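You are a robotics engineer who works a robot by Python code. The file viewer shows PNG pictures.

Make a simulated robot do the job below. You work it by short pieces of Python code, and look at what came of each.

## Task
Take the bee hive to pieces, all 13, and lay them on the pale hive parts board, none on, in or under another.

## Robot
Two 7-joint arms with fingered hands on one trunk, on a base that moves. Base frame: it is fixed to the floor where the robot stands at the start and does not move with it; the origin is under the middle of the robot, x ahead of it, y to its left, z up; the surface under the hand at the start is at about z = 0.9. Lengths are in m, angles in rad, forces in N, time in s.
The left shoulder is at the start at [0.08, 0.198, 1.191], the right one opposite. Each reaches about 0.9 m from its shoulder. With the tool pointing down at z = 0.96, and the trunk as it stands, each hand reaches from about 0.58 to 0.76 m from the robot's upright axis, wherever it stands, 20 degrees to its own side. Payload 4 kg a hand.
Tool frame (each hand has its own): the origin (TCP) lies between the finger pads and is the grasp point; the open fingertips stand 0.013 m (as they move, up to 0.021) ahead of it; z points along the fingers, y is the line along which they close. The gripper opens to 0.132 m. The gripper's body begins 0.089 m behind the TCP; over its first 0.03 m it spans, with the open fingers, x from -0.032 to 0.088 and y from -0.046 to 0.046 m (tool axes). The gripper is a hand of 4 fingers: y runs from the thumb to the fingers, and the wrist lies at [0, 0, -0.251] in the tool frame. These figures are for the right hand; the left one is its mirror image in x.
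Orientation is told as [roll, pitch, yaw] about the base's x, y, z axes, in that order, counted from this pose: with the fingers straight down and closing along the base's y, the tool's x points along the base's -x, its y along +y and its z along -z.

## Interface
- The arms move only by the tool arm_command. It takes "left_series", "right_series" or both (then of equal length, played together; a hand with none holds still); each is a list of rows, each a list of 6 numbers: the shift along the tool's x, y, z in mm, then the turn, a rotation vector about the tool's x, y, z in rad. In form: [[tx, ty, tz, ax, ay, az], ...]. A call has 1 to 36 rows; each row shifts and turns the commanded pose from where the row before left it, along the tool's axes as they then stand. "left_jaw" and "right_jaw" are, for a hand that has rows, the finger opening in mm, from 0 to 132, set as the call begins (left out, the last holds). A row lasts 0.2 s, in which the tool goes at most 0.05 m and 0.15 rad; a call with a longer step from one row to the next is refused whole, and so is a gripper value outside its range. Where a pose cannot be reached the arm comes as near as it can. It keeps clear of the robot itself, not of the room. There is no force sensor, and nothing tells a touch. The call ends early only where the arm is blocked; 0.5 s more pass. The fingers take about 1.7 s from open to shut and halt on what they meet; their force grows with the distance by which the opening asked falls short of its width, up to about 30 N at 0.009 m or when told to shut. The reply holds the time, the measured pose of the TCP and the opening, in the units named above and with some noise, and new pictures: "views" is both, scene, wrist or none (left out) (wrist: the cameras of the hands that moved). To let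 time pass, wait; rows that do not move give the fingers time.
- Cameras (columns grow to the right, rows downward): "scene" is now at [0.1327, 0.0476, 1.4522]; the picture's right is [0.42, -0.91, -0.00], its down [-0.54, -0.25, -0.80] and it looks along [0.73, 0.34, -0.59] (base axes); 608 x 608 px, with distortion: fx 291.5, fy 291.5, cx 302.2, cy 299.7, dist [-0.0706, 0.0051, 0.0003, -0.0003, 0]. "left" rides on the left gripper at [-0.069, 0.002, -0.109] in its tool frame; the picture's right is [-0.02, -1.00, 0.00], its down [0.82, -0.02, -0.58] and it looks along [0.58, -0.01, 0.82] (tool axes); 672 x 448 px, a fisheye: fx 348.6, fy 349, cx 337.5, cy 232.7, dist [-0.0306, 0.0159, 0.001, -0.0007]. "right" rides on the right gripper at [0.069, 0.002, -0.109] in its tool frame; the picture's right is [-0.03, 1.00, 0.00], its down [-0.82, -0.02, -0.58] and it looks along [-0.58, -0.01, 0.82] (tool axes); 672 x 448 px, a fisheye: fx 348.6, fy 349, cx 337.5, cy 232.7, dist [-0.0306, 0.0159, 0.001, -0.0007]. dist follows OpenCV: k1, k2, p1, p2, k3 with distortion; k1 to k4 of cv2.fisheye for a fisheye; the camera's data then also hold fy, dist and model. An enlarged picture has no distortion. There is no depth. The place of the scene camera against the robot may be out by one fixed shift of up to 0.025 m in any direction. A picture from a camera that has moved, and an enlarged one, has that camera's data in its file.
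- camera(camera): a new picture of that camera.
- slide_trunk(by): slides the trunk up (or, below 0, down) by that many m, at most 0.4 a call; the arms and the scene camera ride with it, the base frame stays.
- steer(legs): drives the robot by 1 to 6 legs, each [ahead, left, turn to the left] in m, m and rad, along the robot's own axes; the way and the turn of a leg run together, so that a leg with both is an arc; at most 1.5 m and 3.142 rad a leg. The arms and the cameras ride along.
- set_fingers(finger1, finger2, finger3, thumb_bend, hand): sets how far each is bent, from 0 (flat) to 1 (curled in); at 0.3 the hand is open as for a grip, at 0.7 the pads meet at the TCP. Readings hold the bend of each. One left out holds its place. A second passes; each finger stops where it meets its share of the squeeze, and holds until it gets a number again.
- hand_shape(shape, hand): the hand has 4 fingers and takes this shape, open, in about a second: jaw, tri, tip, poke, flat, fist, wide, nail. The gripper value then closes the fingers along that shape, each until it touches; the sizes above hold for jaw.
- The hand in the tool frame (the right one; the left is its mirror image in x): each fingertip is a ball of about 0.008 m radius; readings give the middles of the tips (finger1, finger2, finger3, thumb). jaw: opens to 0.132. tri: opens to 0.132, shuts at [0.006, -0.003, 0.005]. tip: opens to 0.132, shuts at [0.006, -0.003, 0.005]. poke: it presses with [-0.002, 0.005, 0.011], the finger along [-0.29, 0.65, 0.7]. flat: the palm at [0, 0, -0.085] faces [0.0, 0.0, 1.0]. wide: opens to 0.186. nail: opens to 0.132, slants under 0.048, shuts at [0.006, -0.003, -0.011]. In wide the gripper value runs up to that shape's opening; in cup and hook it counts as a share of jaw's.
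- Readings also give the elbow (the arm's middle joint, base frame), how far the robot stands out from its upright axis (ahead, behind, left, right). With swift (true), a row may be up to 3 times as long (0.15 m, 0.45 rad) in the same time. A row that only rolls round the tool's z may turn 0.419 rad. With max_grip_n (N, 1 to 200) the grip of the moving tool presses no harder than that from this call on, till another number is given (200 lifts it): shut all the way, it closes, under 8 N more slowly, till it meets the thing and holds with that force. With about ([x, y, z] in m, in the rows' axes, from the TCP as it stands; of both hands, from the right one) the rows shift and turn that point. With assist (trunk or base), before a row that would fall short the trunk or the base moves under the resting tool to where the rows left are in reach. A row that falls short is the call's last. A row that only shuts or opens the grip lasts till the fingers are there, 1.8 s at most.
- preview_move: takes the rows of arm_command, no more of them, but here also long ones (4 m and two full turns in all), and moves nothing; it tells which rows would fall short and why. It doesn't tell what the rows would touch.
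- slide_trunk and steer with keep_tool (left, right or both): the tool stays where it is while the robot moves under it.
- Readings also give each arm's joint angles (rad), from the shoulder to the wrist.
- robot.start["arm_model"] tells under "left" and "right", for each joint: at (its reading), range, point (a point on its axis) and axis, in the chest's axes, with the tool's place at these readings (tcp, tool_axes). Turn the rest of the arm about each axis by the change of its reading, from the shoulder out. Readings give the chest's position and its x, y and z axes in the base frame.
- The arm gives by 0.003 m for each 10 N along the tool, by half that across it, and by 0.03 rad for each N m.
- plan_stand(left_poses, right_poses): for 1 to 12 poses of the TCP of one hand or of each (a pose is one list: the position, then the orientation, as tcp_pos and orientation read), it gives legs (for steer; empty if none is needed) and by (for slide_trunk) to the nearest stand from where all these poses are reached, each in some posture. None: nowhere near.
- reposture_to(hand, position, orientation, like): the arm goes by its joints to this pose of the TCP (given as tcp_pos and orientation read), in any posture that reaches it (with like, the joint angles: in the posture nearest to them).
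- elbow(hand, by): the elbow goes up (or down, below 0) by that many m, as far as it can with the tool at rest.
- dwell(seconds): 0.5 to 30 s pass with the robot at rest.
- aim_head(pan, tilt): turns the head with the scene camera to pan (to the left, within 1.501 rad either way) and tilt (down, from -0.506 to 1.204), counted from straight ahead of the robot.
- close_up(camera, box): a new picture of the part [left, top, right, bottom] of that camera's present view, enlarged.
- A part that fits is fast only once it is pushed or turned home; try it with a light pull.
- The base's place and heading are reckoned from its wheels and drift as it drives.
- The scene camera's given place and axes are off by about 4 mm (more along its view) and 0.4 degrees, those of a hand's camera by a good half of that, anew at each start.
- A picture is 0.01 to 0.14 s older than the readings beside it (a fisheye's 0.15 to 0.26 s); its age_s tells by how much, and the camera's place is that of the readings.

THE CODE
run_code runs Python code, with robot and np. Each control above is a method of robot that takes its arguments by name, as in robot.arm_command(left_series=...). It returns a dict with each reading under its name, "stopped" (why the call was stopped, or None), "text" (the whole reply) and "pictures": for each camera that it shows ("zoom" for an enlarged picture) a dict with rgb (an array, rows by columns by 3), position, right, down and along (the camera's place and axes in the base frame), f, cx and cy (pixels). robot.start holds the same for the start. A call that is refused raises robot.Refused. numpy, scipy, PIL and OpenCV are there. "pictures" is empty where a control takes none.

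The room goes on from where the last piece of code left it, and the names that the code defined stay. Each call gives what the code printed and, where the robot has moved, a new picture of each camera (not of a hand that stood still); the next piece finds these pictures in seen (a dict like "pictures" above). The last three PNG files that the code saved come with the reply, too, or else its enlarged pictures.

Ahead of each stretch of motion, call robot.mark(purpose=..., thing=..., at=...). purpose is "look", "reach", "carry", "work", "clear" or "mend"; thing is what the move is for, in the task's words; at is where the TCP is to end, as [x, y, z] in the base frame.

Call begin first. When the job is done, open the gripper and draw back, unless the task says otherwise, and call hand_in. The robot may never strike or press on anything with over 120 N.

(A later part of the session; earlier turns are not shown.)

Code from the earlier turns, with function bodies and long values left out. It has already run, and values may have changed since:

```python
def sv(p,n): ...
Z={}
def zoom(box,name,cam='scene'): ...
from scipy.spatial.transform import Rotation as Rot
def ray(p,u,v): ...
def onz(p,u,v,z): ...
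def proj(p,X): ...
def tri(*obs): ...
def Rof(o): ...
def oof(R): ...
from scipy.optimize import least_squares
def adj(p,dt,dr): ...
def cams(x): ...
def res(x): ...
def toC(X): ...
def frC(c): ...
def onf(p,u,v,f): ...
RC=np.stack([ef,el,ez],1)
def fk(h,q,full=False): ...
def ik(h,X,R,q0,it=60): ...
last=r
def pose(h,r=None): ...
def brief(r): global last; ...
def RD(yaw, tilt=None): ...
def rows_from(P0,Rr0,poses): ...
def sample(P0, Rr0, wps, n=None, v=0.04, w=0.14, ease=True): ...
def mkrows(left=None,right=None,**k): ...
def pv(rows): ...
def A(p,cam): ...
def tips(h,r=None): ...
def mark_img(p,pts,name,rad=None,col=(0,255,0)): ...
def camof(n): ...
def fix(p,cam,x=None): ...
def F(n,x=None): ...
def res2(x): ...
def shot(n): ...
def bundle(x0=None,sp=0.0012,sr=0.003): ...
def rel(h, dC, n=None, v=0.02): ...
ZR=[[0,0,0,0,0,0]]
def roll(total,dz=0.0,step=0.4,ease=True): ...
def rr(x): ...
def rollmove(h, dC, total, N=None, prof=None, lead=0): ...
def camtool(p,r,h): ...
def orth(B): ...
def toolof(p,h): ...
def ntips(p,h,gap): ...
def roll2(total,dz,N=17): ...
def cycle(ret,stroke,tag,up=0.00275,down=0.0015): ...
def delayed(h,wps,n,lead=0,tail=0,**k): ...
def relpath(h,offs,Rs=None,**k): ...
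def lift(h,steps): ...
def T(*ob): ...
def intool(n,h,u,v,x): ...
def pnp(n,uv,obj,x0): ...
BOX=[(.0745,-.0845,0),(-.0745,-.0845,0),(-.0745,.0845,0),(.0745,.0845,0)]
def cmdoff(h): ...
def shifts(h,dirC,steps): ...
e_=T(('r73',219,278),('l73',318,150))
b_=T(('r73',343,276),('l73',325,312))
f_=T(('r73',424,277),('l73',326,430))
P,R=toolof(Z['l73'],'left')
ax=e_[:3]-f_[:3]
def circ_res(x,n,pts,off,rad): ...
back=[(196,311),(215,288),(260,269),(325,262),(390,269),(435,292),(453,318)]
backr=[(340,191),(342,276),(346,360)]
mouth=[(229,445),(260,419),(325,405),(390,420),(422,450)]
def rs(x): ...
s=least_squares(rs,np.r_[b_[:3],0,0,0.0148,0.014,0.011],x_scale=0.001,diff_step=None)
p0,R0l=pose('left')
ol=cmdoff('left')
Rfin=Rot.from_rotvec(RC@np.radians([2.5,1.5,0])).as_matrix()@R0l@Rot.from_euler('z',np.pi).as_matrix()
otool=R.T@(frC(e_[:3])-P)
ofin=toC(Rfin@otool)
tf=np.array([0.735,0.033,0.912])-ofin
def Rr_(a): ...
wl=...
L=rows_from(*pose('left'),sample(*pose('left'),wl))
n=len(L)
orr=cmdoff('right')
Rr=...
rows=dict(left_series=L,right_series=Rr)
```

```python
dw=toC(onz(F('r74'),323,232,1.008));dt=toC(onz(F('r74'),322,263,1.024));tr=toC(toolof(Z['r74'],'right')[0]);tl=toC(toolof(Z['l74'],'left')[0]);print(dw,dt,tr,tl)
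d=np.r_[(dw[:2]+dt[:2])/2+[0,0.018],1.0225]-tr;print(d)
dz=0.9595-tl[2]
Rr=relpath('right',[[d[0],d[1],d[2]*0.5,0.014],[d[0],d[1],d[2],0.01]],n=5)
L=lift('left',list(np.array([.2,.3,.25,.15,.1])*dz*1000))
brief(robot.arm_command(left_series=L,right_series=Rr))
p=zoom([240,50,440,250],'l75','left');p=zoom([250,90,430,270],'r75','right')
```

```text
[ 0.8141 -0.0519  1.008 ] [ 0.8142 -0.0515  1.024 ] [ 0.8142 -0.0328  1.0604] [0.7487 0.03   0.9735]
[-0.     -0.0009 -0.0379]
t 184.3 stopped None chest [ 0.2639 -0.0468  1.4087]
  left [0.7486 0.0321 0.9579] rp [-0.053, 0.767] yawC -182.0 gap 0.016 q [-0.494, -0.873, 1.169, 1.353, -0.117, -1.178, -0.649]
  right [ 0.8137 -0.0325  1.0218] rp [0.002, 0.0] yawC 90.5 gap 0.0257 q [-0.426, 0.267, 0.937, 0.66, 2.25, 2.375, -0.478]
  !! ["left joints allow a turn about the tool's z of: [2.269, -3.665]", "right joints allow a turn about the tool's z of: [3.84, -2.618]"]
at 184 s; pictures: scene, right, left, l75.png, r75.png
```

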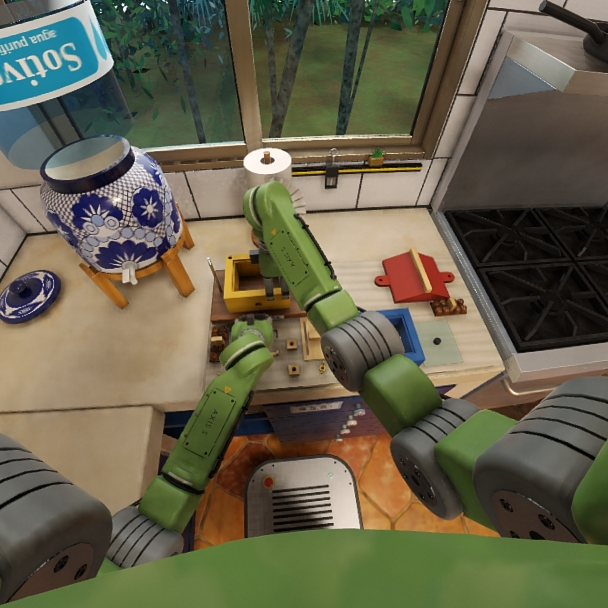

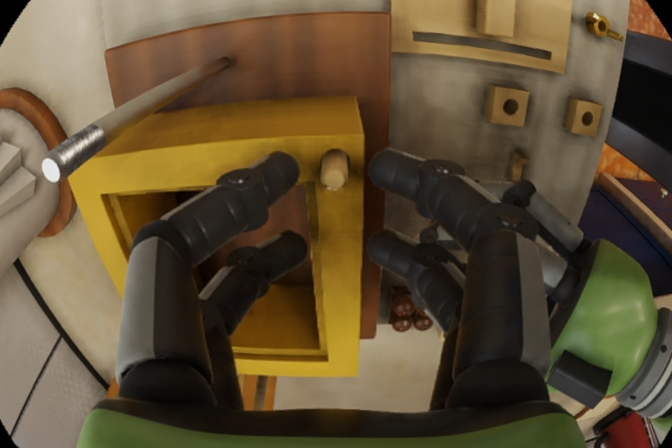

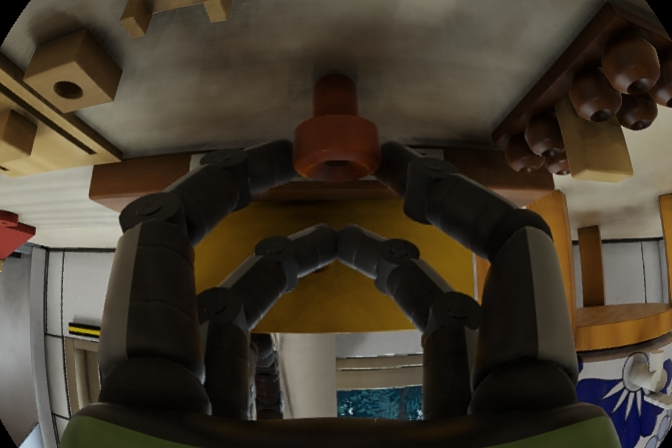

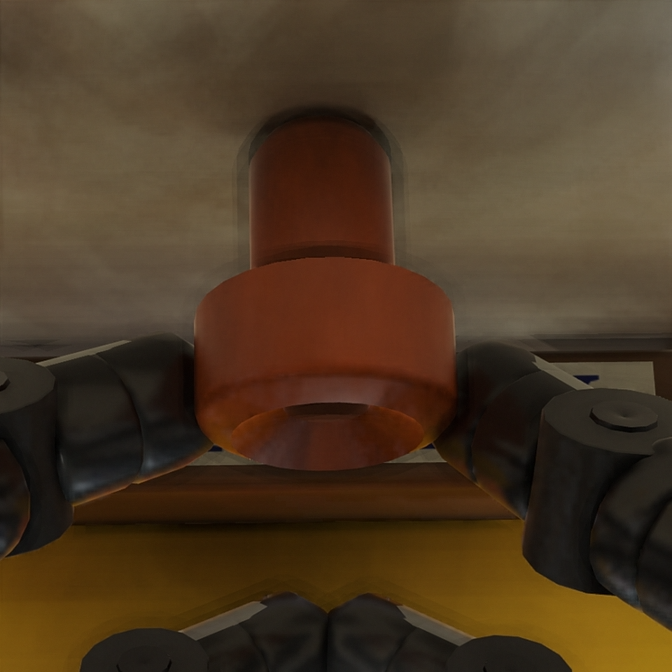

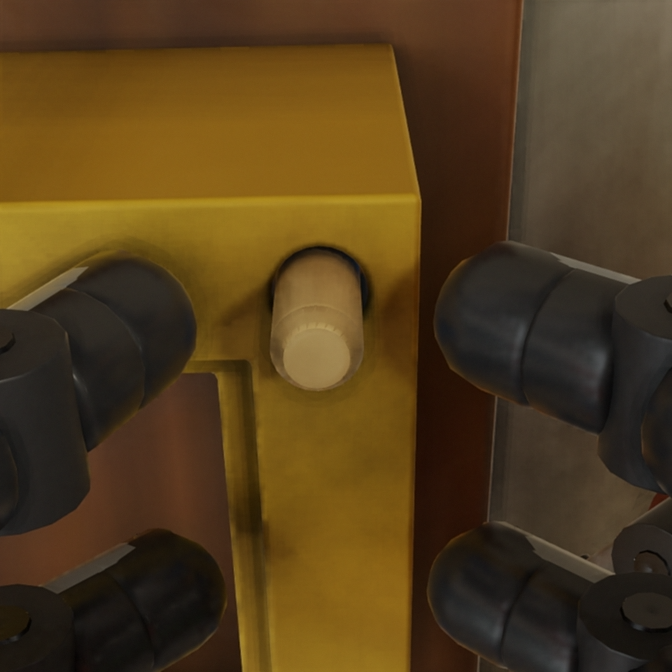

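```python
robot.mark(purpose='work',thing='front dowel: pinch and pull out; let go of the entrance tube',at=list(frC([0.814,-0.033,1.06])))
brief(robot.arm_command(left_series=ZR*4,right_series=ZR*4,left_jaw=48,right_jaw=0,max_grip_n=14));print(last['right_fingertips'])
p=zoom([240,50,440,250],'l76','left')
p0,Rl=pose('left')
wl=[(p0+frC([-0.004,0,0.035]),Rl,0.012),(frC([0.725,0.07,1.045]),Rot.from_rotvec(RC@np.radians([0,10,0])).as_matrix()@Rl,0.03),(frC([0.72,0.19,1.06]),RD(180,[0,-20,0]),0.035)]
L=rows_from(p0,Rl,sample(p0,Rl,wl));n=len(L)
Rr=lift('right',[0,0,2,3,5,7,9,10,6]);Rr+=ZR*(n-len(Rr));print(n,len(Rr))
rows=dict(left_series=L,right_series=Rr);t=pv(rows)
```

```text
t 186.8 stopped None chest [ 0.2641 -0.0468  1.4087]
  left [0.7485 0.032  0.9575] rp [-0.054, 0.764] yawC -182.0 gap 0.0482 q [-0.494, -0.873, 1.169, 1.353, -0.117, -1.178, -0.649]
  right [ 0.8138 -0.0326  1.022 ] rp [0.002, 0.0] yawC 90.5 gap 0.0016 q [-0.426, 0.269, 0.937, 0.66, 2.248, 2.375, -0.48]
  !! ["left joints allow a turn about the tool's z of: [2.269, -3.665]", "right joints allow a turn about the tool's z of: [3.84, -2.618]"]
[[0.0171, 0.0118, 0.0044], [-0.0178, 0.0066, 0.0042], [-0.0175, -0.005, 0.0041], [0.0196, -0.009, 0.0051]]
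10 10
preview {'left_series': 10, 'right_series': 10} every row is in reach
left fingertips at the last pose, as now bent (base frame): [[0.595, 0.409, 1.05], [0.627, 0.422, 1.062], [0.603, 0.481, 1.063], [0.572, 0.469, 1.05]]
right fingertips at the last pose, as now bent (base frame): [[0.763, 0.25, 1.059], [0.755, 0.285, 1.06], [0.765, 0.289, 1.06], [0.783, 0.257, 1.059]]
at 187 s; pictures: scene, right, left, l76.png
```

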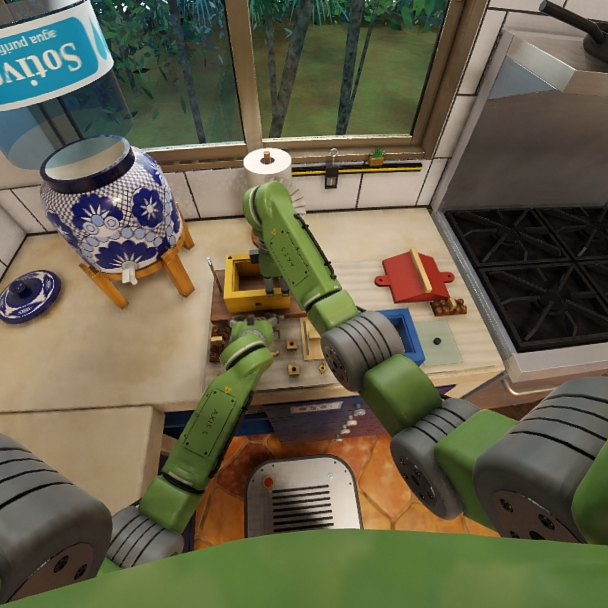

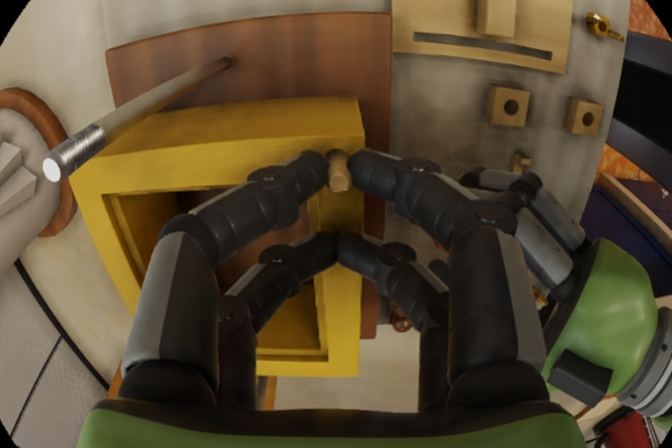

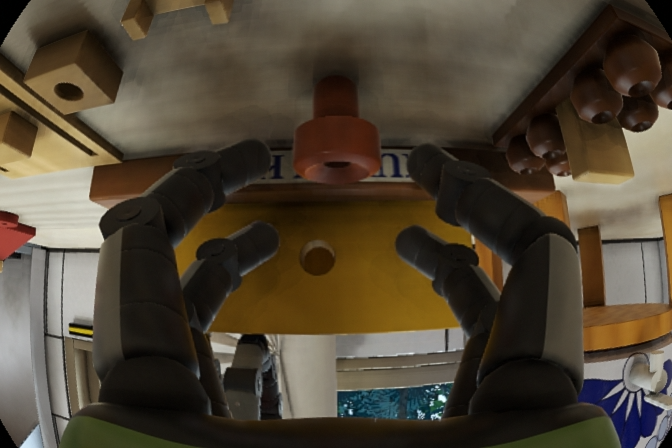

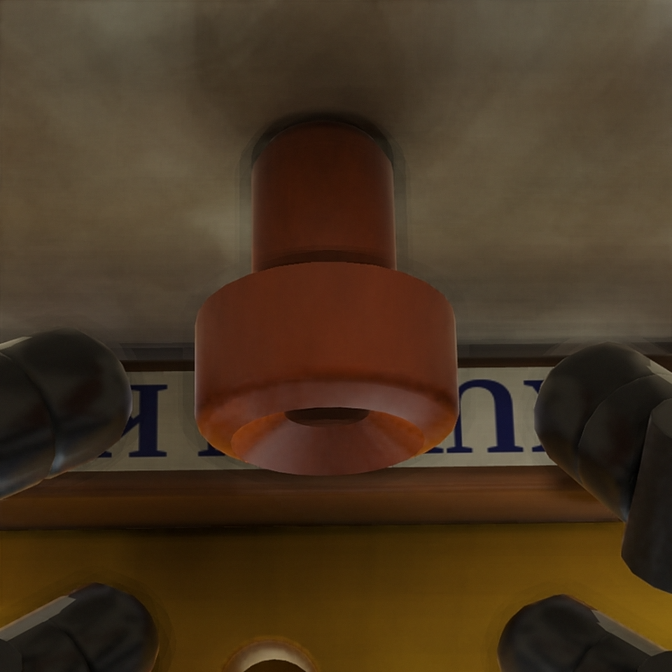

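```python
brief(robot.arm_command(**rows));print(last['right_fingertips'])
p=zoom([250,90,430,270],'r77','right');p=zoom([220,250,320,350],'z77')
```

```text
t 189.9 stopped stopped in row 10 (left hand): the arm was blocked (arm near the robot's body); the commanded pose is now the measured one chest [ 0.2637 -0.0468  1.4031]
  left [0.7179 0.1613 1.0624] rp [-0.002, 0.394] yawC -180.4 gap 0.0481 q [0.047, -1.012, 1.637, 1.379, 0.66, -1.965, -0.972]
  right [ 0.8123 -0.0336  1.0633] rp [0.002, 0.0] yawC 90.5 gap 0.0015 q [-0.426, 0.278, 1.077, 0.583, 2.143, 2.52, -0.585]
  !! ["left joints allow a turn about the tool's z of: [2.618, -3.84]", "right joints allow a turn about the tool's z of: [3.84, -2.618]", "stopped in row 10 (left hand): the arm was blocked (arm near the robot's body); the commanded pose is now the measured one"]
[[0.0171, 0.0118, 0.0044], [-0.0187, 0.0055, 0.0054], [-0.0179, -0.0059, 0.0044], [0.0196, -0.009, 0.0051]]
at 190 s; pictures: scene, right, left, r77.png, z77.png
```

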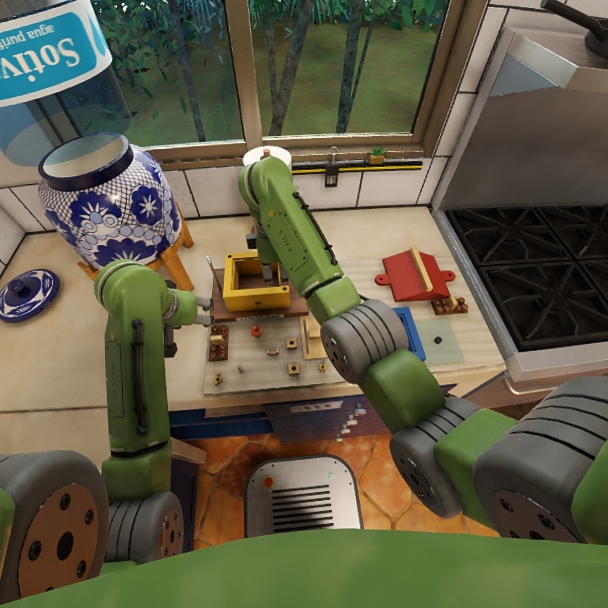

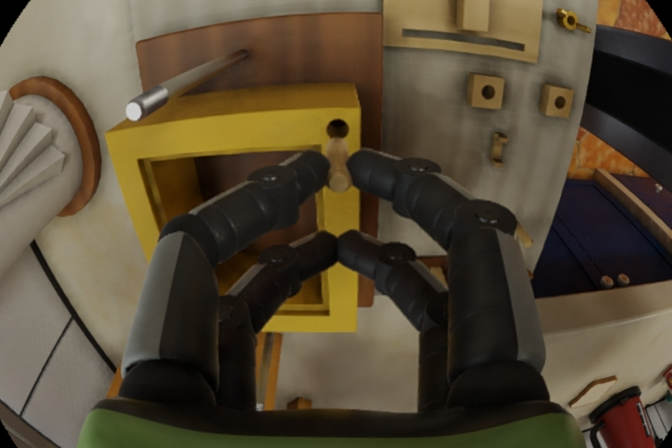

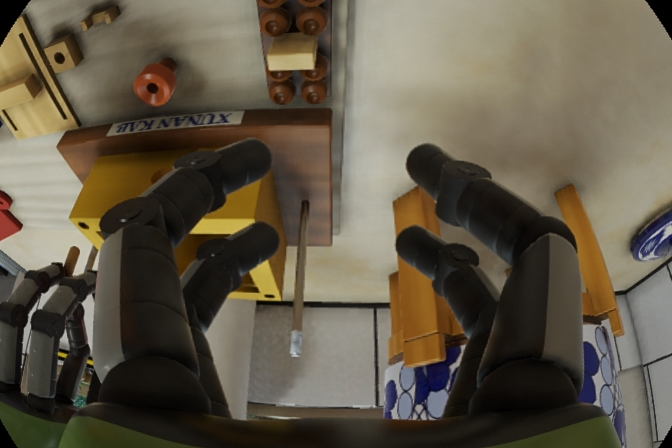

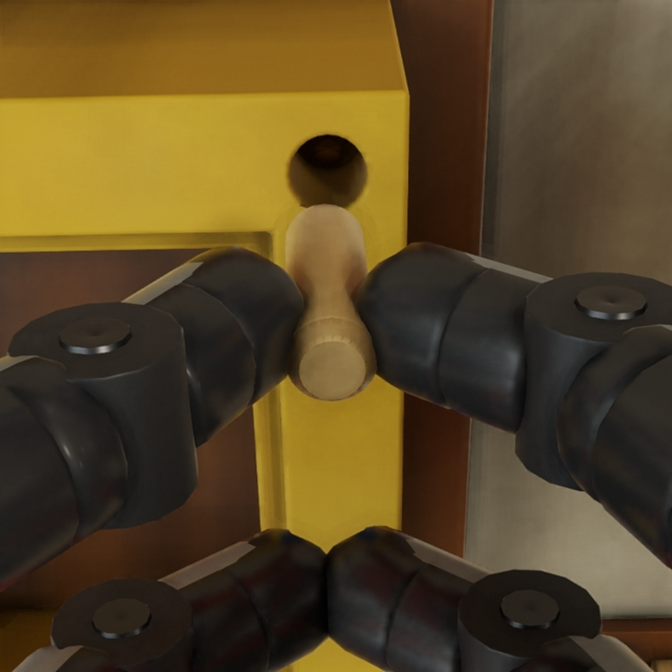

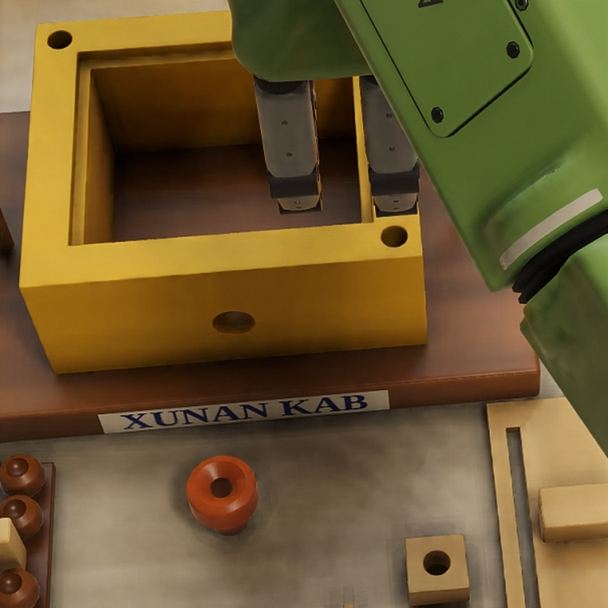

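```python
p=zoom([30,215,120,305],'l78','left')
P,R=toolof(Z['r77'],'right');print(toC(P))
print(intool('r77','right',333,367,0.018),intool('r77','right',325,238,0.018))
z=F('r77');print(toC(onz(z,333,367,1.0655)),toC(onz(z,325,238,1.0315)))
print('tube',toC(onz(F('z77'),221,484,0.947)),'block',toC(onz(F('z77'),435,560,0.925)),'div',toC(onz(F('z77'),488,405,0.917)))
```

```text
[ 0.8126 -0.0334  1.0647]
[ 0.018   0.0019 -0.0048] [0.018  0.0009 0.0304]
[ 0.8108 -0.0494  1.0655] [ 0.8118 -0.0502  1.0315]
tube [0.7357 0.0315 0.947 ] block [ 0.7017 -0.0571  0.925 ] div [ 0.7808 -0.0875  0.917 ]
at 190 s; pictures: l78.png
```

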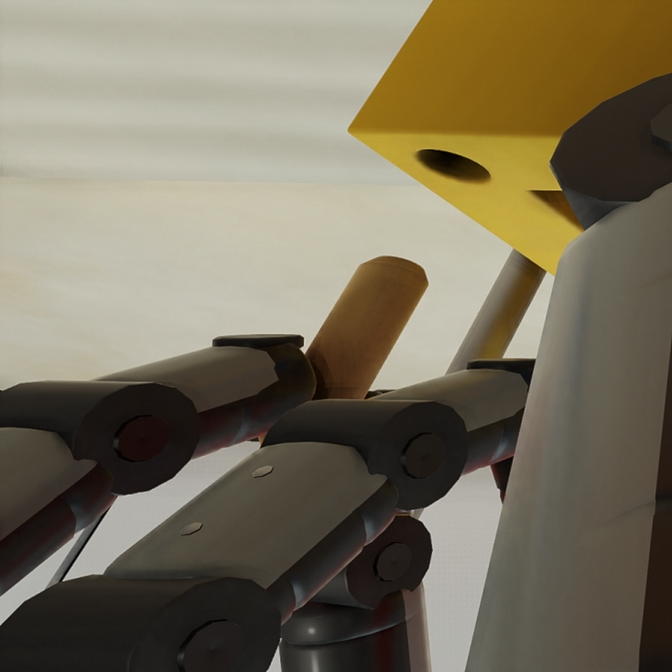

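```python
b=T(('r77',325,236),('l78',396,264));print(b,toC(P))
hb=float(np.clip(toC(P)[2]-b[2],0.031,0.035));zt=0.912+hb;orr=cmdoff('right');print(hb,orr)
Rk=pose('right')[1]
wr=[(frC([0.76,-0.033,1.055]),Rk,0.025),(frC([0.738,-0.032,1.0]),Rk,0.025),(frC(np.array([0.737,-0.032,zt+0.018])-orr),Rk,0.022),(frC(np.array([0.737,-0.032,zt-0.0005])-orr),Rk,0.007)]
S=sample(*pose('right'),wr);print(np.array([toC(p) for p,_ in S]));rows=dict(right_series=rows_from(*pose('right'),S));t=pv(rows)
if 'every row' in t:
    robot.mark(purpose='carry',thing='front dowel to the hive parts board',at=list(frC([0.737,-0.032,zt])))
    brief(robot.arm_command(**rows));p=zoom([250,90,430,270],'r79','right');p=zoom([0,0,220,220],'l79','left')
```

```text
[ 0.8119 -0.0501  1.0307  0.0001] [ 0.8126 -0.0334  1.0647]
0.034035937632887814 [0.0007 0.     0.0008]
[[ 0.7972 -0.0335  1.0628]
 [ 0.7716 -0.0333  1.0589]
 [ 0.7556 -0.0328  1.0514]
 [ 0.7443 -0.0323  1.0289]
 [ 0.7382 -0.032   1.002 ]
 [ 0.7368 -0.032   0.9779]
 [ 0.7363 -0.032   0.9611]
 [ 0.7363 -0.032   0.9515]
 [ 0.7363 -0.032   0.9456]
 [ 0.7363 -0.032   0.9448]]
preview {'right_series': 10} every row is in reach
right fingertips at the last pose, as now bent (base frame): [[0.692, 0.223, 0.94], [0.684, 0.259, 0.94], [0.695, 0.263, 0.941], [0.712, 0.23, 0.94]]
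t 192.3 stopped None chest [ 0.2645 -0.0457  1.4066]
  left [0.7187 0.1623 1.0606] rp [-0.002, 0.394] yawC -180.4 gap 0.0481 q [0.047, -1.018, 1.641, 1.361, 0.646, -1.936, -0.986]
  right [ 0.7372 -0.0319  0.9471] rp [0.004, 0.0] yawC 90.5 gap 0.0014 q [-0.497, -0.052, 0.939, 0.923, 2.318, 2.278, -0.34]
  !! ["right joints allow a turn about the tool's z of: [3.491, -2.793]"]
at 192 s; pictures: scene, right, r79.png, l79.png
```

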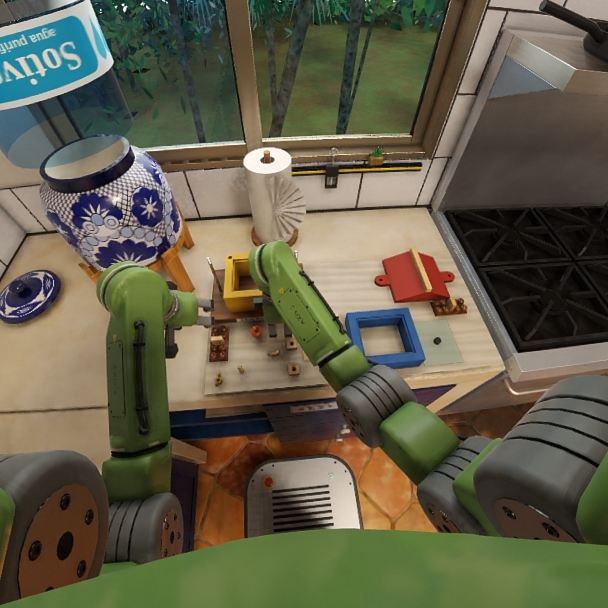

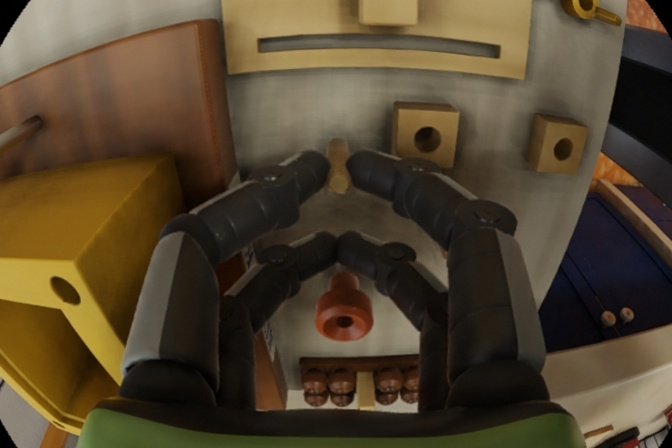

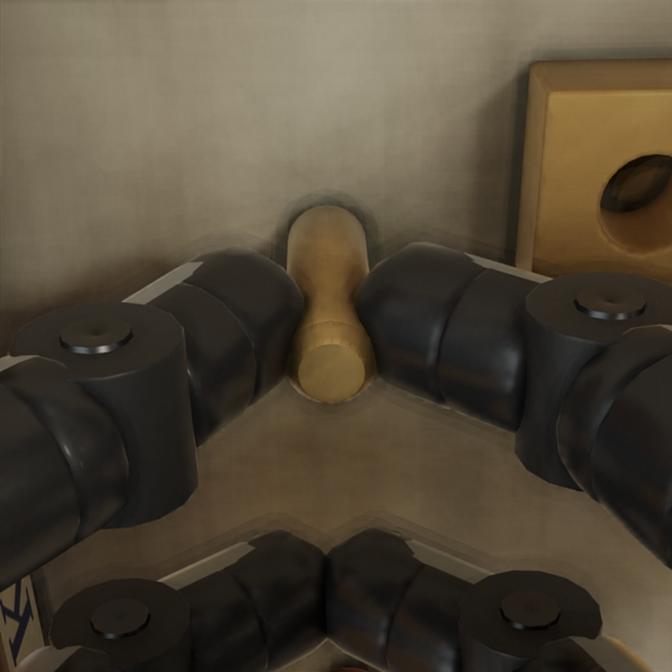

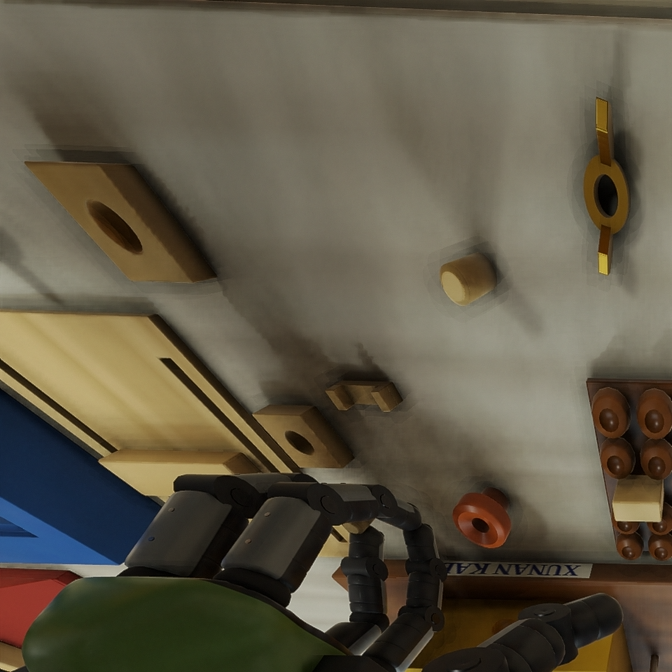

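```python
robot.mark(purpose='clear',thing='front dowel',at=list(frC([0.737,-0.032,1.03])))
brief(robot.arm_command(right_series=ZR,right_jaw=24));p=zoom([250,90,430,270],'r80','right')
brief(robot.arm_command(right_series=relpath('right',[[-0.002,0,0.03,0.014],[-0.002,0.002,0.075,0.025]])))
orr=cmdoff('right')
wr=[(frC([0.775,0.0,1.078]),RD(90),0.018),(frC([0.85,0.02,1.085]),RD(90),0.018),(frC(np.array([0.877,0.022,1.065])-orr),RD(90),0.015)]
rows=mkrows(right=wr);t=pv(rows)
if 'every row' in t:
    robot.mark(purpose='reach',thing='yellow box of the bee hive',at=list(frC([0.877,0.022,0.997])))
    brief(robot.arm_command(**rows,right_jaw=180));print(last['right_fingertips'])
```

```text
t 193.8 stopped None chest [ 0.2648 -0.0457  1.4065]
  left [0.7189 0.1623 1.0605] rp [-0.002, 0.394] yawC -180.3 gap 0.0481 q [0.047, -1.018, 1.641, 1.361, 0.646, -1.937, -0.986]
  right [ 0.7372 -0.032   0.9468] rp [0.004, 0.0] yawC 90.5 gap 0.0229 q [-0.497, -0.054, 0.937, 0.923, 2.318, 2.276, -0.339]
  !! ["right joints allow a turn about the tool's z of: [3.491, -2.793]"]
t 195.3 stopped None chest [ 0.2648 -0.0457  1.4065]
  left [0.7188 0.1624 1.0605] rp [-0.002, 0.394] yawC -180.3 gap 0.0481 q [0.047, -1.018, 1.641, 1.361, 0.646, -1.937, -0.986]
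  right [ 0.7339 -0.0297  1.0208] rp [0.002, -0.001] yawC 90.5 gap 0.0229 q [-0.504, -0.094, 1.187, 0.855, 2.129, 2.538, -0.52]
  !! ["right joints allow a turn about the tool's z of: [3.665, -2.618]"]
preview {'right_series': 12} every row is in reach
right fingertips at the last pose, as now bent (base frame): [[0.795, 0.322, 1.059], [0.781, 0.355, 1.06], [0.819, 0.37, 1.059], [0.832, 0.335, 1.059]]
t 198.1 stopped None chest [ 0.2653 -0.0456  1.4134]
  left [0.719  0.1627 1.0605] rp [-0.002, 0.394] yawC -180.3 gap 0.0481 q [0.047, -1.031, 1.642, 1.356, 0.634, -1.911, -1.0]
  right [0.877  0.0213 1.0639] rp [-0.001, 0.001] yawC 89.9 gap 0.1809 q [-0.468, 0.784, 0.515, 0.503, 2.327, 2.257, -0.347]
  !! ["right joints allow a turn about the tool's z of: [3.491, -2.793]"]
[[0.0182, 0.0984, -0.0095], [-0.0179, 0.0981, -0.0104], [-0.0182, -0.0995, -0.0101], [0.0187, -0.0978, -0.0111]]
at 198 s; pictures: scene, right, r80.png
```

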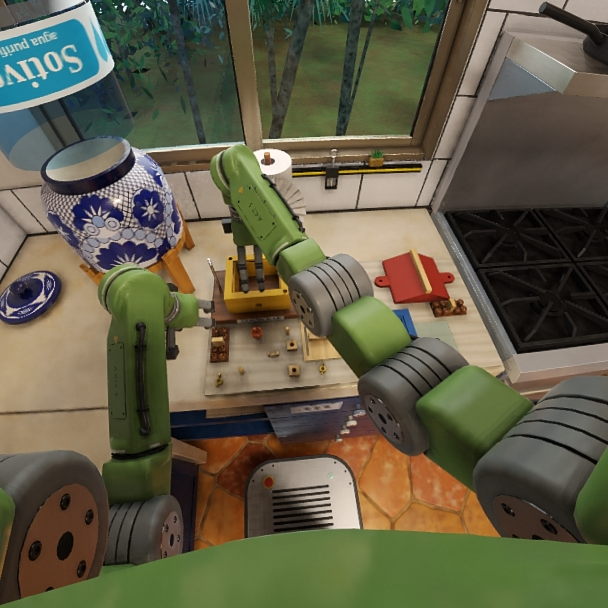

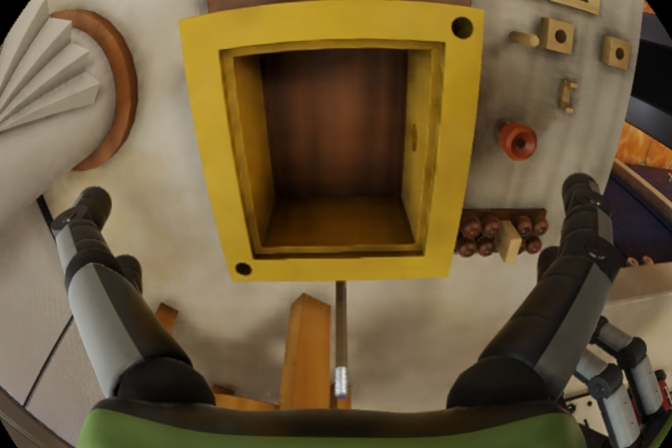

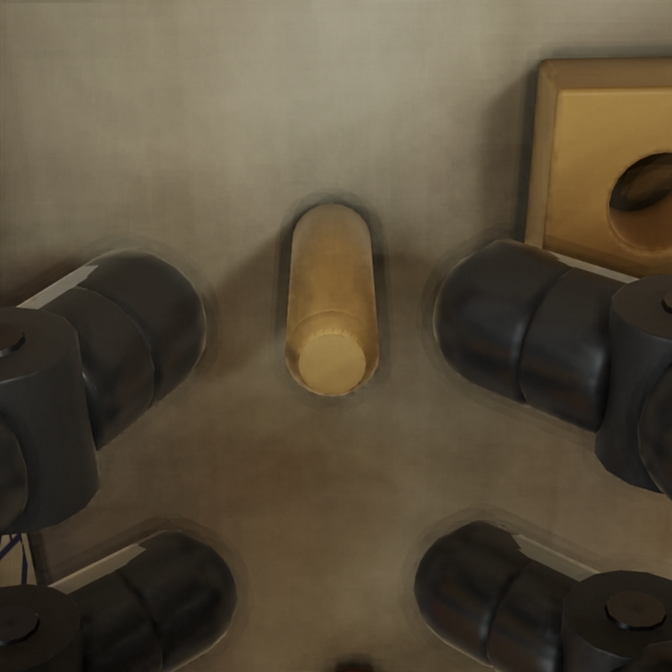

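```python
Z['rf81']=seen['right'];z=F('rf81');cs=np.array([toC(onz(z,u,v,1.008)) for u,v in [(179,20),(485,10),(449,277),(232,281)]]);print(cs,cs.mean(0))
tool=toC(toolof(Z['rf81'],'right')[0]);d=np.r_[cs.mean(0)[:2],0.9965]-tool;print(tool,d)
if np.abs(d[:2]).max()<0.008:
    brief(robot.arm_command(right_series=relpath('right',[[d[0],d[1],d[2]*0.5,0.02],[d[0],d[1],d[2],0.014]])))
    brief(robot.arm_command(right_series=ZR*3,right_jaw=100,max_grip_n=200));print(last['right_fingertips'])
    Z['rf82']=robot.camera(camera='right')['pictures']['right']
    robot.mark(purpose='carry',thing='yellow box to the hive parts board',at=list(frC([0.885,-0.218,0.974])))
    brief(robot.arm_command(right_series=lift('right',[3,4,5,6,6,4])));print(last['right_fingertips'])
    p=zoom([205,235,315,345],'z82')
```

```text
[[ 0.9526 -0.062   1.008 ]
 [ 0.8031 -0.0611  1.008 ]
 [ 0.8036  0.1077  1.008 ]
 [ 0.9535  0.1071  1.008 ]] [0.8782 0.0229 1.008 ]
[0.8776 0.0218 1.0651] [ 0.0006  0.0011 -0.0686]
t 199.8 stopped None chest [ 0.2655 -0.0465  1.4174]
  left [0.7189 0.1626 1.0605] rp [-0.002, 0.394] yawC -180.3 gap 0.0481 q [0.047, -1.037, 1.641, 1.346, 0.621, -1.887, -1.012]
  right [0.8794 0.0216 0.9949] rp [-0.001, 0.001] yawC 89.9 gap 0.1809 q [-0.468, 0.826, 0.304, 0.504, 2.478, 1.997, -0.195]
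  !! ["right joints allow a turn about the tool's z of: [3.142, -2.793]"]
t 201.5 stopped None chest [ 0.2636 -0.0457  1.416 ]
  left [0.7187 0.1625 1.0606] rp [-0.002, 0.394] yawC -180.3 gap 0.0481 q [0.047, -1.035, 1.641, 1.342, 0.621, -1.887, -1.012]
  right [0.8771 0.0224 0.9963] rp [0.002, 0.001] yawC 89.9 gap 0.1479 q [-0.468, 0.834, 0.298, 0.497, 2.48, 2.0, -0.197]
  !! ["right joints allow a turn about the tool's z of: [3.142, -2.793]"]
[[0.0179, 0.0832, -0.0009], [-0.018, 0.0816, -0.0007], [-0.0177, -0.0787, 0.0009], [0.0195, -0.0788, 0.0012]]
t 203.2 stopped None chest [ 0.2652 -0.0461  1.4177]
  left [0.719  0.1627 1.0605] rp [-0.002, 0.394] yawC -180.3 gap 0.0481 q [0.047, -1.038, 1.641, 1.347, 0.621, -1.888, -1.012]
  right [0.8795 0.0232 1.0232] rp [-0.003, 0.002] yawC 89.9 gap 0.1472 q [-0.469, 0.801, 0.389, 0.513, 2.421, 2.1, -0.251]
  !! ["right joints allow a turn about the tool's z of: [3.316, -2.793]"]
[[0.0177, 0.082, -0.0007], [-0.018, 0.0816, -0.0007], [-0.0177, -0.0787, 0.0009], [0.0195, -0.0788, 0.0012]]
at 203 s; pictures: scene, right, z82.png
```

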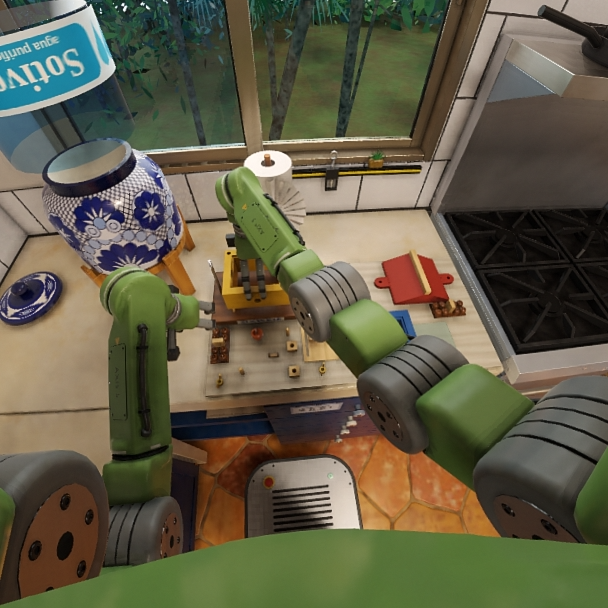

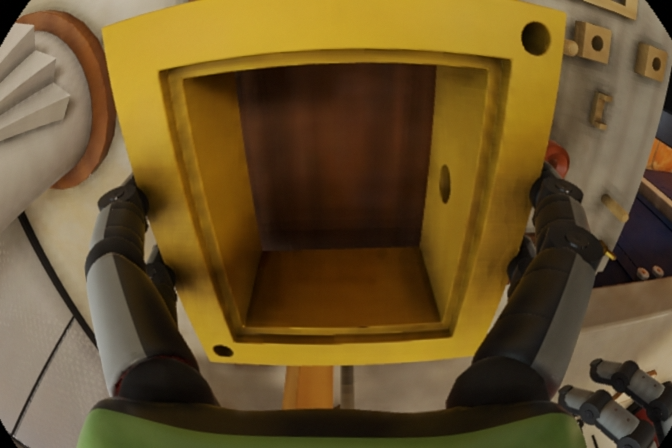

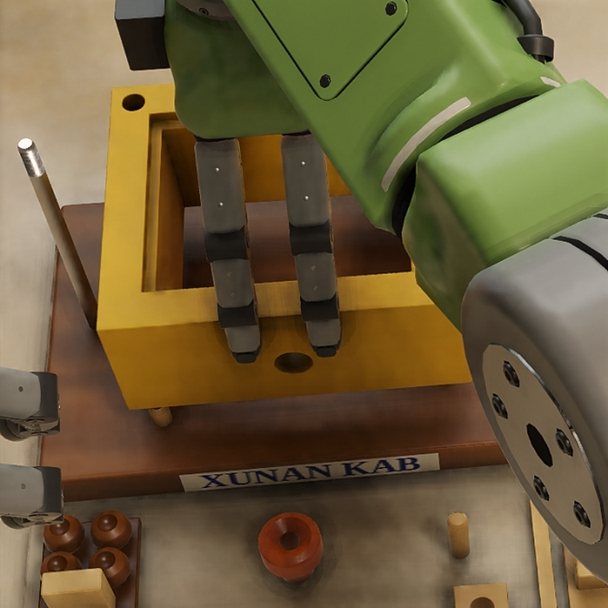

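```python
Rr=lift('right',[6,14,22,26,26,24,16,8]);t=pv(dict(right_series=Rr))
if 'every row' in t:
    brief(robot.arm_command(right_series=Rr));print(last['right_fingertips'])
    p=zoom([205,235,315,345],'z83');p=zoom([70,80,350,360],'l83','left')
```

```text
preview {'right_series': 8} every row is in reach
right fingertips at the last pose, as now bent (base frame): [[0.737, 0.3, 1.167], [0.724, 0.333, 1.167], [0.874, 0.393, 1.165], [0.887, 0.358, 1.165]]
t 205.7 stopped None chest [ 0.2657 -0.0466  1.4238]
  left [0.7188 0.1631 1.0608] rp [-0.002, 0.394] yawC -180.3 gap 0.0481 q [0.047, -1.038, 1.628, 1.34, 0.609, -1.862, -1.025]
  right [0.8782 0.023  1.1664] rp [-0.003, 0.002] yawC 89.9 gap 0.1467 q [-0.468, 0.874, 0.682, 0.356, 2.183, 2.461, -0.49]
  !! ["right joints allow a turn about the tool's z of: [3.84, -2.618]"]
[[0.0177, 0.082, -0.0007], [-0.018, 0.0816, -0.0007], [-0.0177, -0.0787, 0.0009], [0.0195, -0.0788, 0.0012]]
at 206 s; pictures: scene, right, z83.png, l83.png
```

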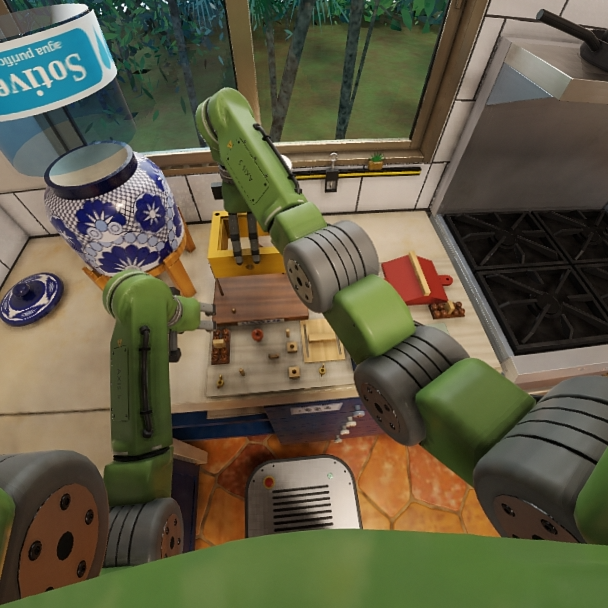

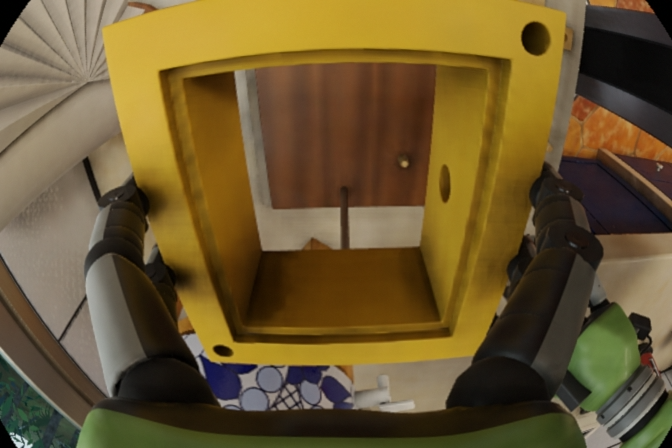

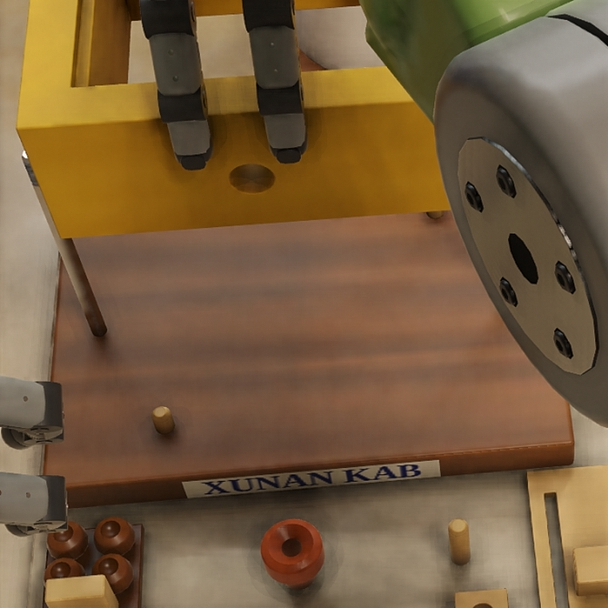

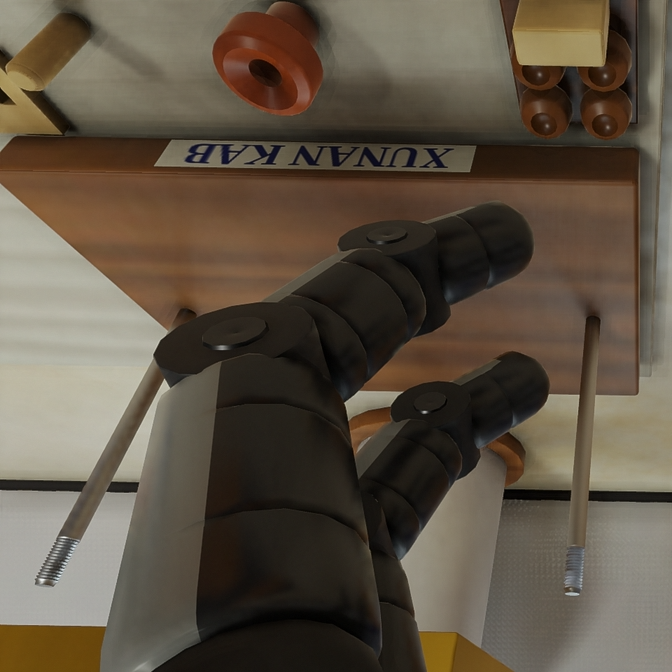

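```python
Z['rf83']=seen['right']
x,e=pnp('rf83',[(102,27),(567,13),(472,356),(207,362)],BOX,[.88,.02,1.17,0,0,0]);tool=toC(toolof(Z['rf83'],'right')[0]);print(x[:3],np.degrees(x[3:]),e,tool)
offb=x[:3]-tool;print(offb)
orr=cmdoff('right');print(orr)
tgt=np.array([0.885,-0.2185,0.912+0.070])-offb;print(tgt)
Rk=pose('right')[1]
wr=[(frC([0.881,-0.13,1.166]),Rk,0.028),(frC([0.883,-0.205,1.145]),Rk,0.025),(frC(tgt+[0,0,0.10]-orr),Rk,0.028),(frC(tgt+[0,0,0.04]-orr),Rk,0.022)]
S=sample(*pose('right'),wr);print(np.array([toC(p) for p,_ in S]));rows=dict(right_series=rows_from(*pose('right'),S));t=pv(rows)
```

```text
[0.8783 0.0234 1.1772] [ 0.0301 -0.9238 -0.8273] 0.0009138625936353471 [0.8789 0.023  1.1666]
[-0.0006  0.0004  0.0106]
[-0.0002 -0.0005 -0.0002]
[ 0.8856 -0.2189  0.9714]
[[ 0.8784  0.0079  1.1664]
 [ 0.8788 -0.0215  1.1664]
 [ 0.8793 -0.0501  1.1663]
 [ 0.8799 -0.0778  1.1662]
 [ 0.8804 -0.1046  1.1661]
 [ 0.881  -0.1306  1.166 ]
 [ 0.8815 -0.1589  1.1631]
 [ 0.8819 -0.1864  1.156 ]
 [ 0.8829 -0.2041  1.1461]
 [ 0.8843 -0.2117  1.1261]
 [ 0.8855 -0.2169  1.0942]
 [ 0.8859 -0.2183  1.066 ]
 [ 0.8859 -0.2183  1.0428]
 [ 0.8859 -0.2183  1.0215]
 [ 0.8859 -0.2183  1.0117]]
preview {'right_series': 15} every row is in reach
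right fingertips at the last pose, as now bent (base frame): [[0.834, 0.079, 1.011], [0.82, 0.112, 1.011], [0.97, 0.172, 1.009], [0.984, 0.137, 1.009]]
at 206 s; pictures: scene
```

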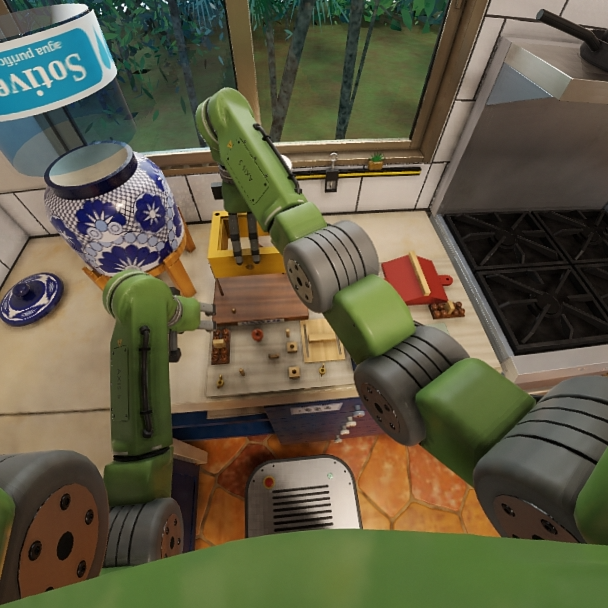

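```python
brief(robot.arm_command(**rows));print(last['right_fingertips'])
p=zoom([200,235,420,455],'z84')
```

```text
t 209.2 stopped None chest [ 0.2657 -0.0464  1.4242]
  left [0.719  0.162  1.0597] rp [-0.002, 0.394] yawC -180.4 gap 0.0481 q [0.047, -1.038, 1.628, 1.34, 0.609, -1.862, -1.025]
  right [ 0.8838 -0.2213  1.009 ] rp [-0.001, 0.0] yawC 89.9 gap 0.1466 q [-0.051, 0.396, 0.799, 0.56, 2.374, 2.185, -0.719]
  !! ["right joints allow a turn about the tool's z of: [3.84, -2.443]"]
[[0.0177, 0.082, -0.0007], [-0.018, 0.0816, -0.0007], [-0.0177, -0.0787, 0.0009], [0.0195, -0.0788, 0.0012]]
at 209 s; pictures: scene, right, z84.png
```

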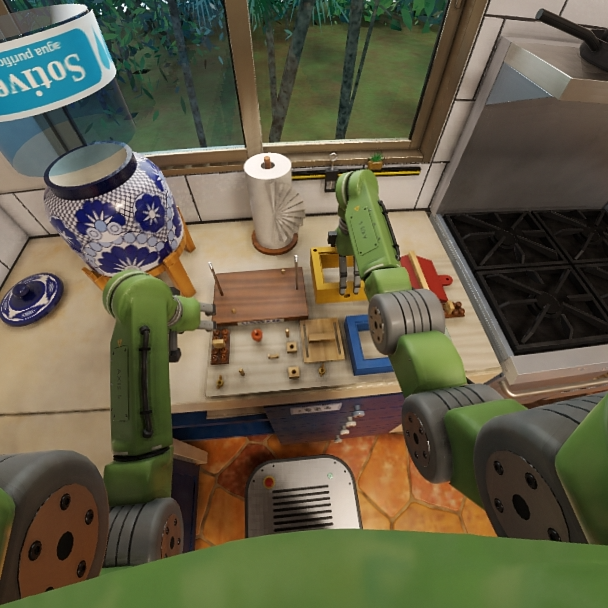

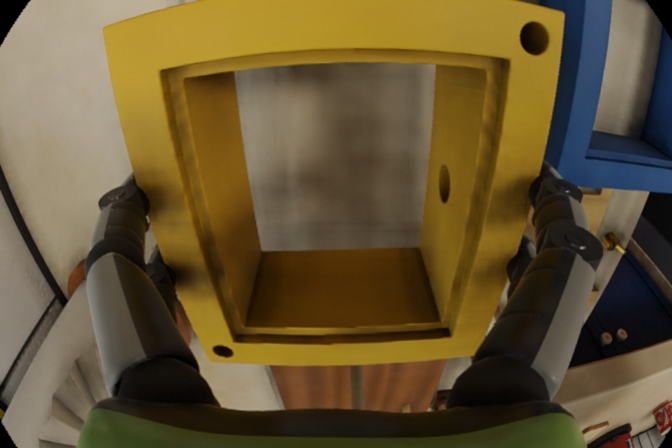

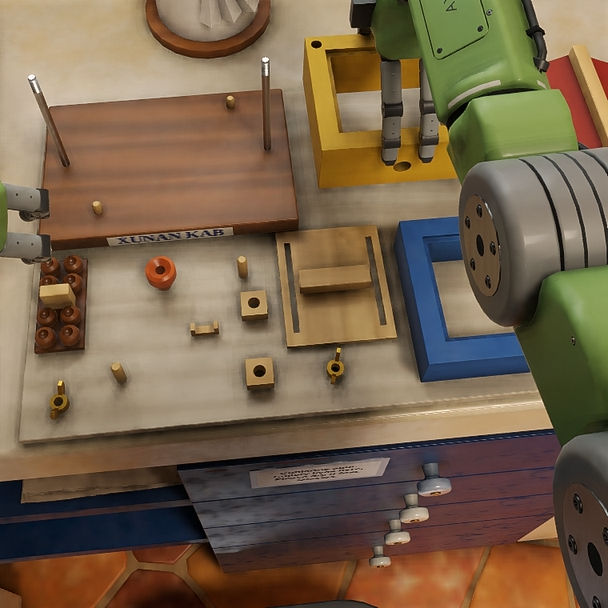

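```python
tool=toC(toolof(seen['right'],'right')[0]);print(tool,cmdoff('right'))
dz=0.9708-tool[2];dl=-0.2185-tool[1]
brief(robot.arm_command(right_series=relpath('right',[[0,dl,dz+0.014,0.014],[0,dl,dz,0.006]])))
Z['rf85']=robot.camera(camera='right')['pictures']['right']
robot.mark(purpose='clear',thing='yellow box',at=list(frC([0.80,-0.27,1.13])))
brief(robot.arm_command(right_series=ZR,right_jaw=176))
wr=[(pose('right')[0]+frC([0,0,0.05]),pose('right')[1],0.02),(frC([0.86,-0.25,1.11]),RD(90),0.03),(frC([0.80,-0.33,1.14]),RD(90),0.03)]
rows=mkrows(right=wr);t=pv(rows)
```

```text
[ 0.8851 -0.2205  1.0101] [0.0016 0.0028 0.0012]
t 210.8 stopped None chest [ 0.2653 -0.0463  1.4242]
  left [0.7187 0.162  1.0597] rp [-0.002, 0.394] yawC -180.4 gap 0.0481 q [0.047, -1.037, 1.628, 1.339, 0.609, -1.862, -1.025]
  right [ 0.8856 -0.218   0.9714] rp [0.0, 0.002] yawC 90.0 gap 0.1467 q [-0.056, 0.421, 0.686, 0.572, 2.442, 2.065, -0.646]
  !! ["right joints allow a turn about the tool's z of: [3.665, -2.443]"]
t 213.0 stopped None chest [ 0.2637 -0.0471  1.4243]
  left [0.7187 0.1621 1.0597] rp [-0.002, 0.394] yawC -180.4 gap 0.0481 q [0.047, -1.035, 1.628, 1.339, 0.609, -1.862, -1.025]
  right [ 0.8845 -0.217   0.9709] rp [-0.003, 0.0] yawC 89.9 gap 0.1757 q [-0.058, 0.419, 0.682, 0.576, 2.447, 2.059, -0.641]
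  !! ["right joints allow a turn about the tool's z of: [3.665, -2.443]"]
preview {'right_series': 11} every row is in reach
right fingertips at the last pose, as now bent (base frame): [[0.783, -0.061, 1.149], [0.77, -0.028, 1.149], [0.949, 0.044, 1.149], [0.962, 0.009, 1.15]]
at 213 s; pictures: scene, right
```

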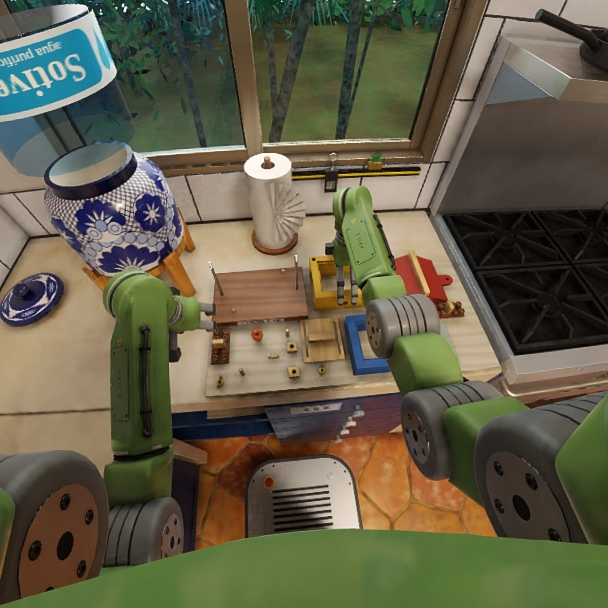

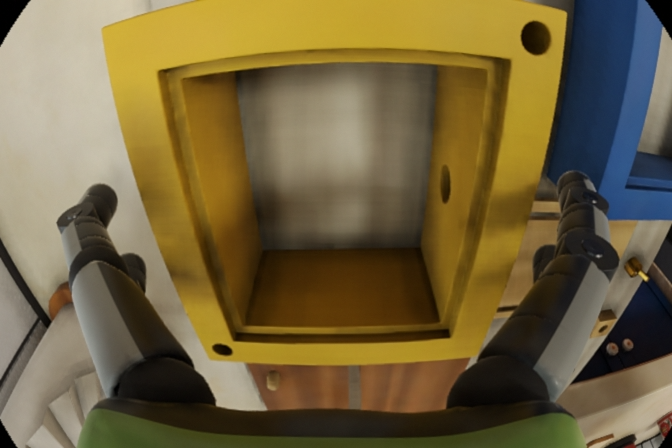

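```python
zoom([210,285,255,330],'z86');zoom([268,250,313,295],'z87');zoom([240,350,320,420],'r86','right')
```

```text
at 213 s; pictures: z86.png, z87.png, r86.png
```

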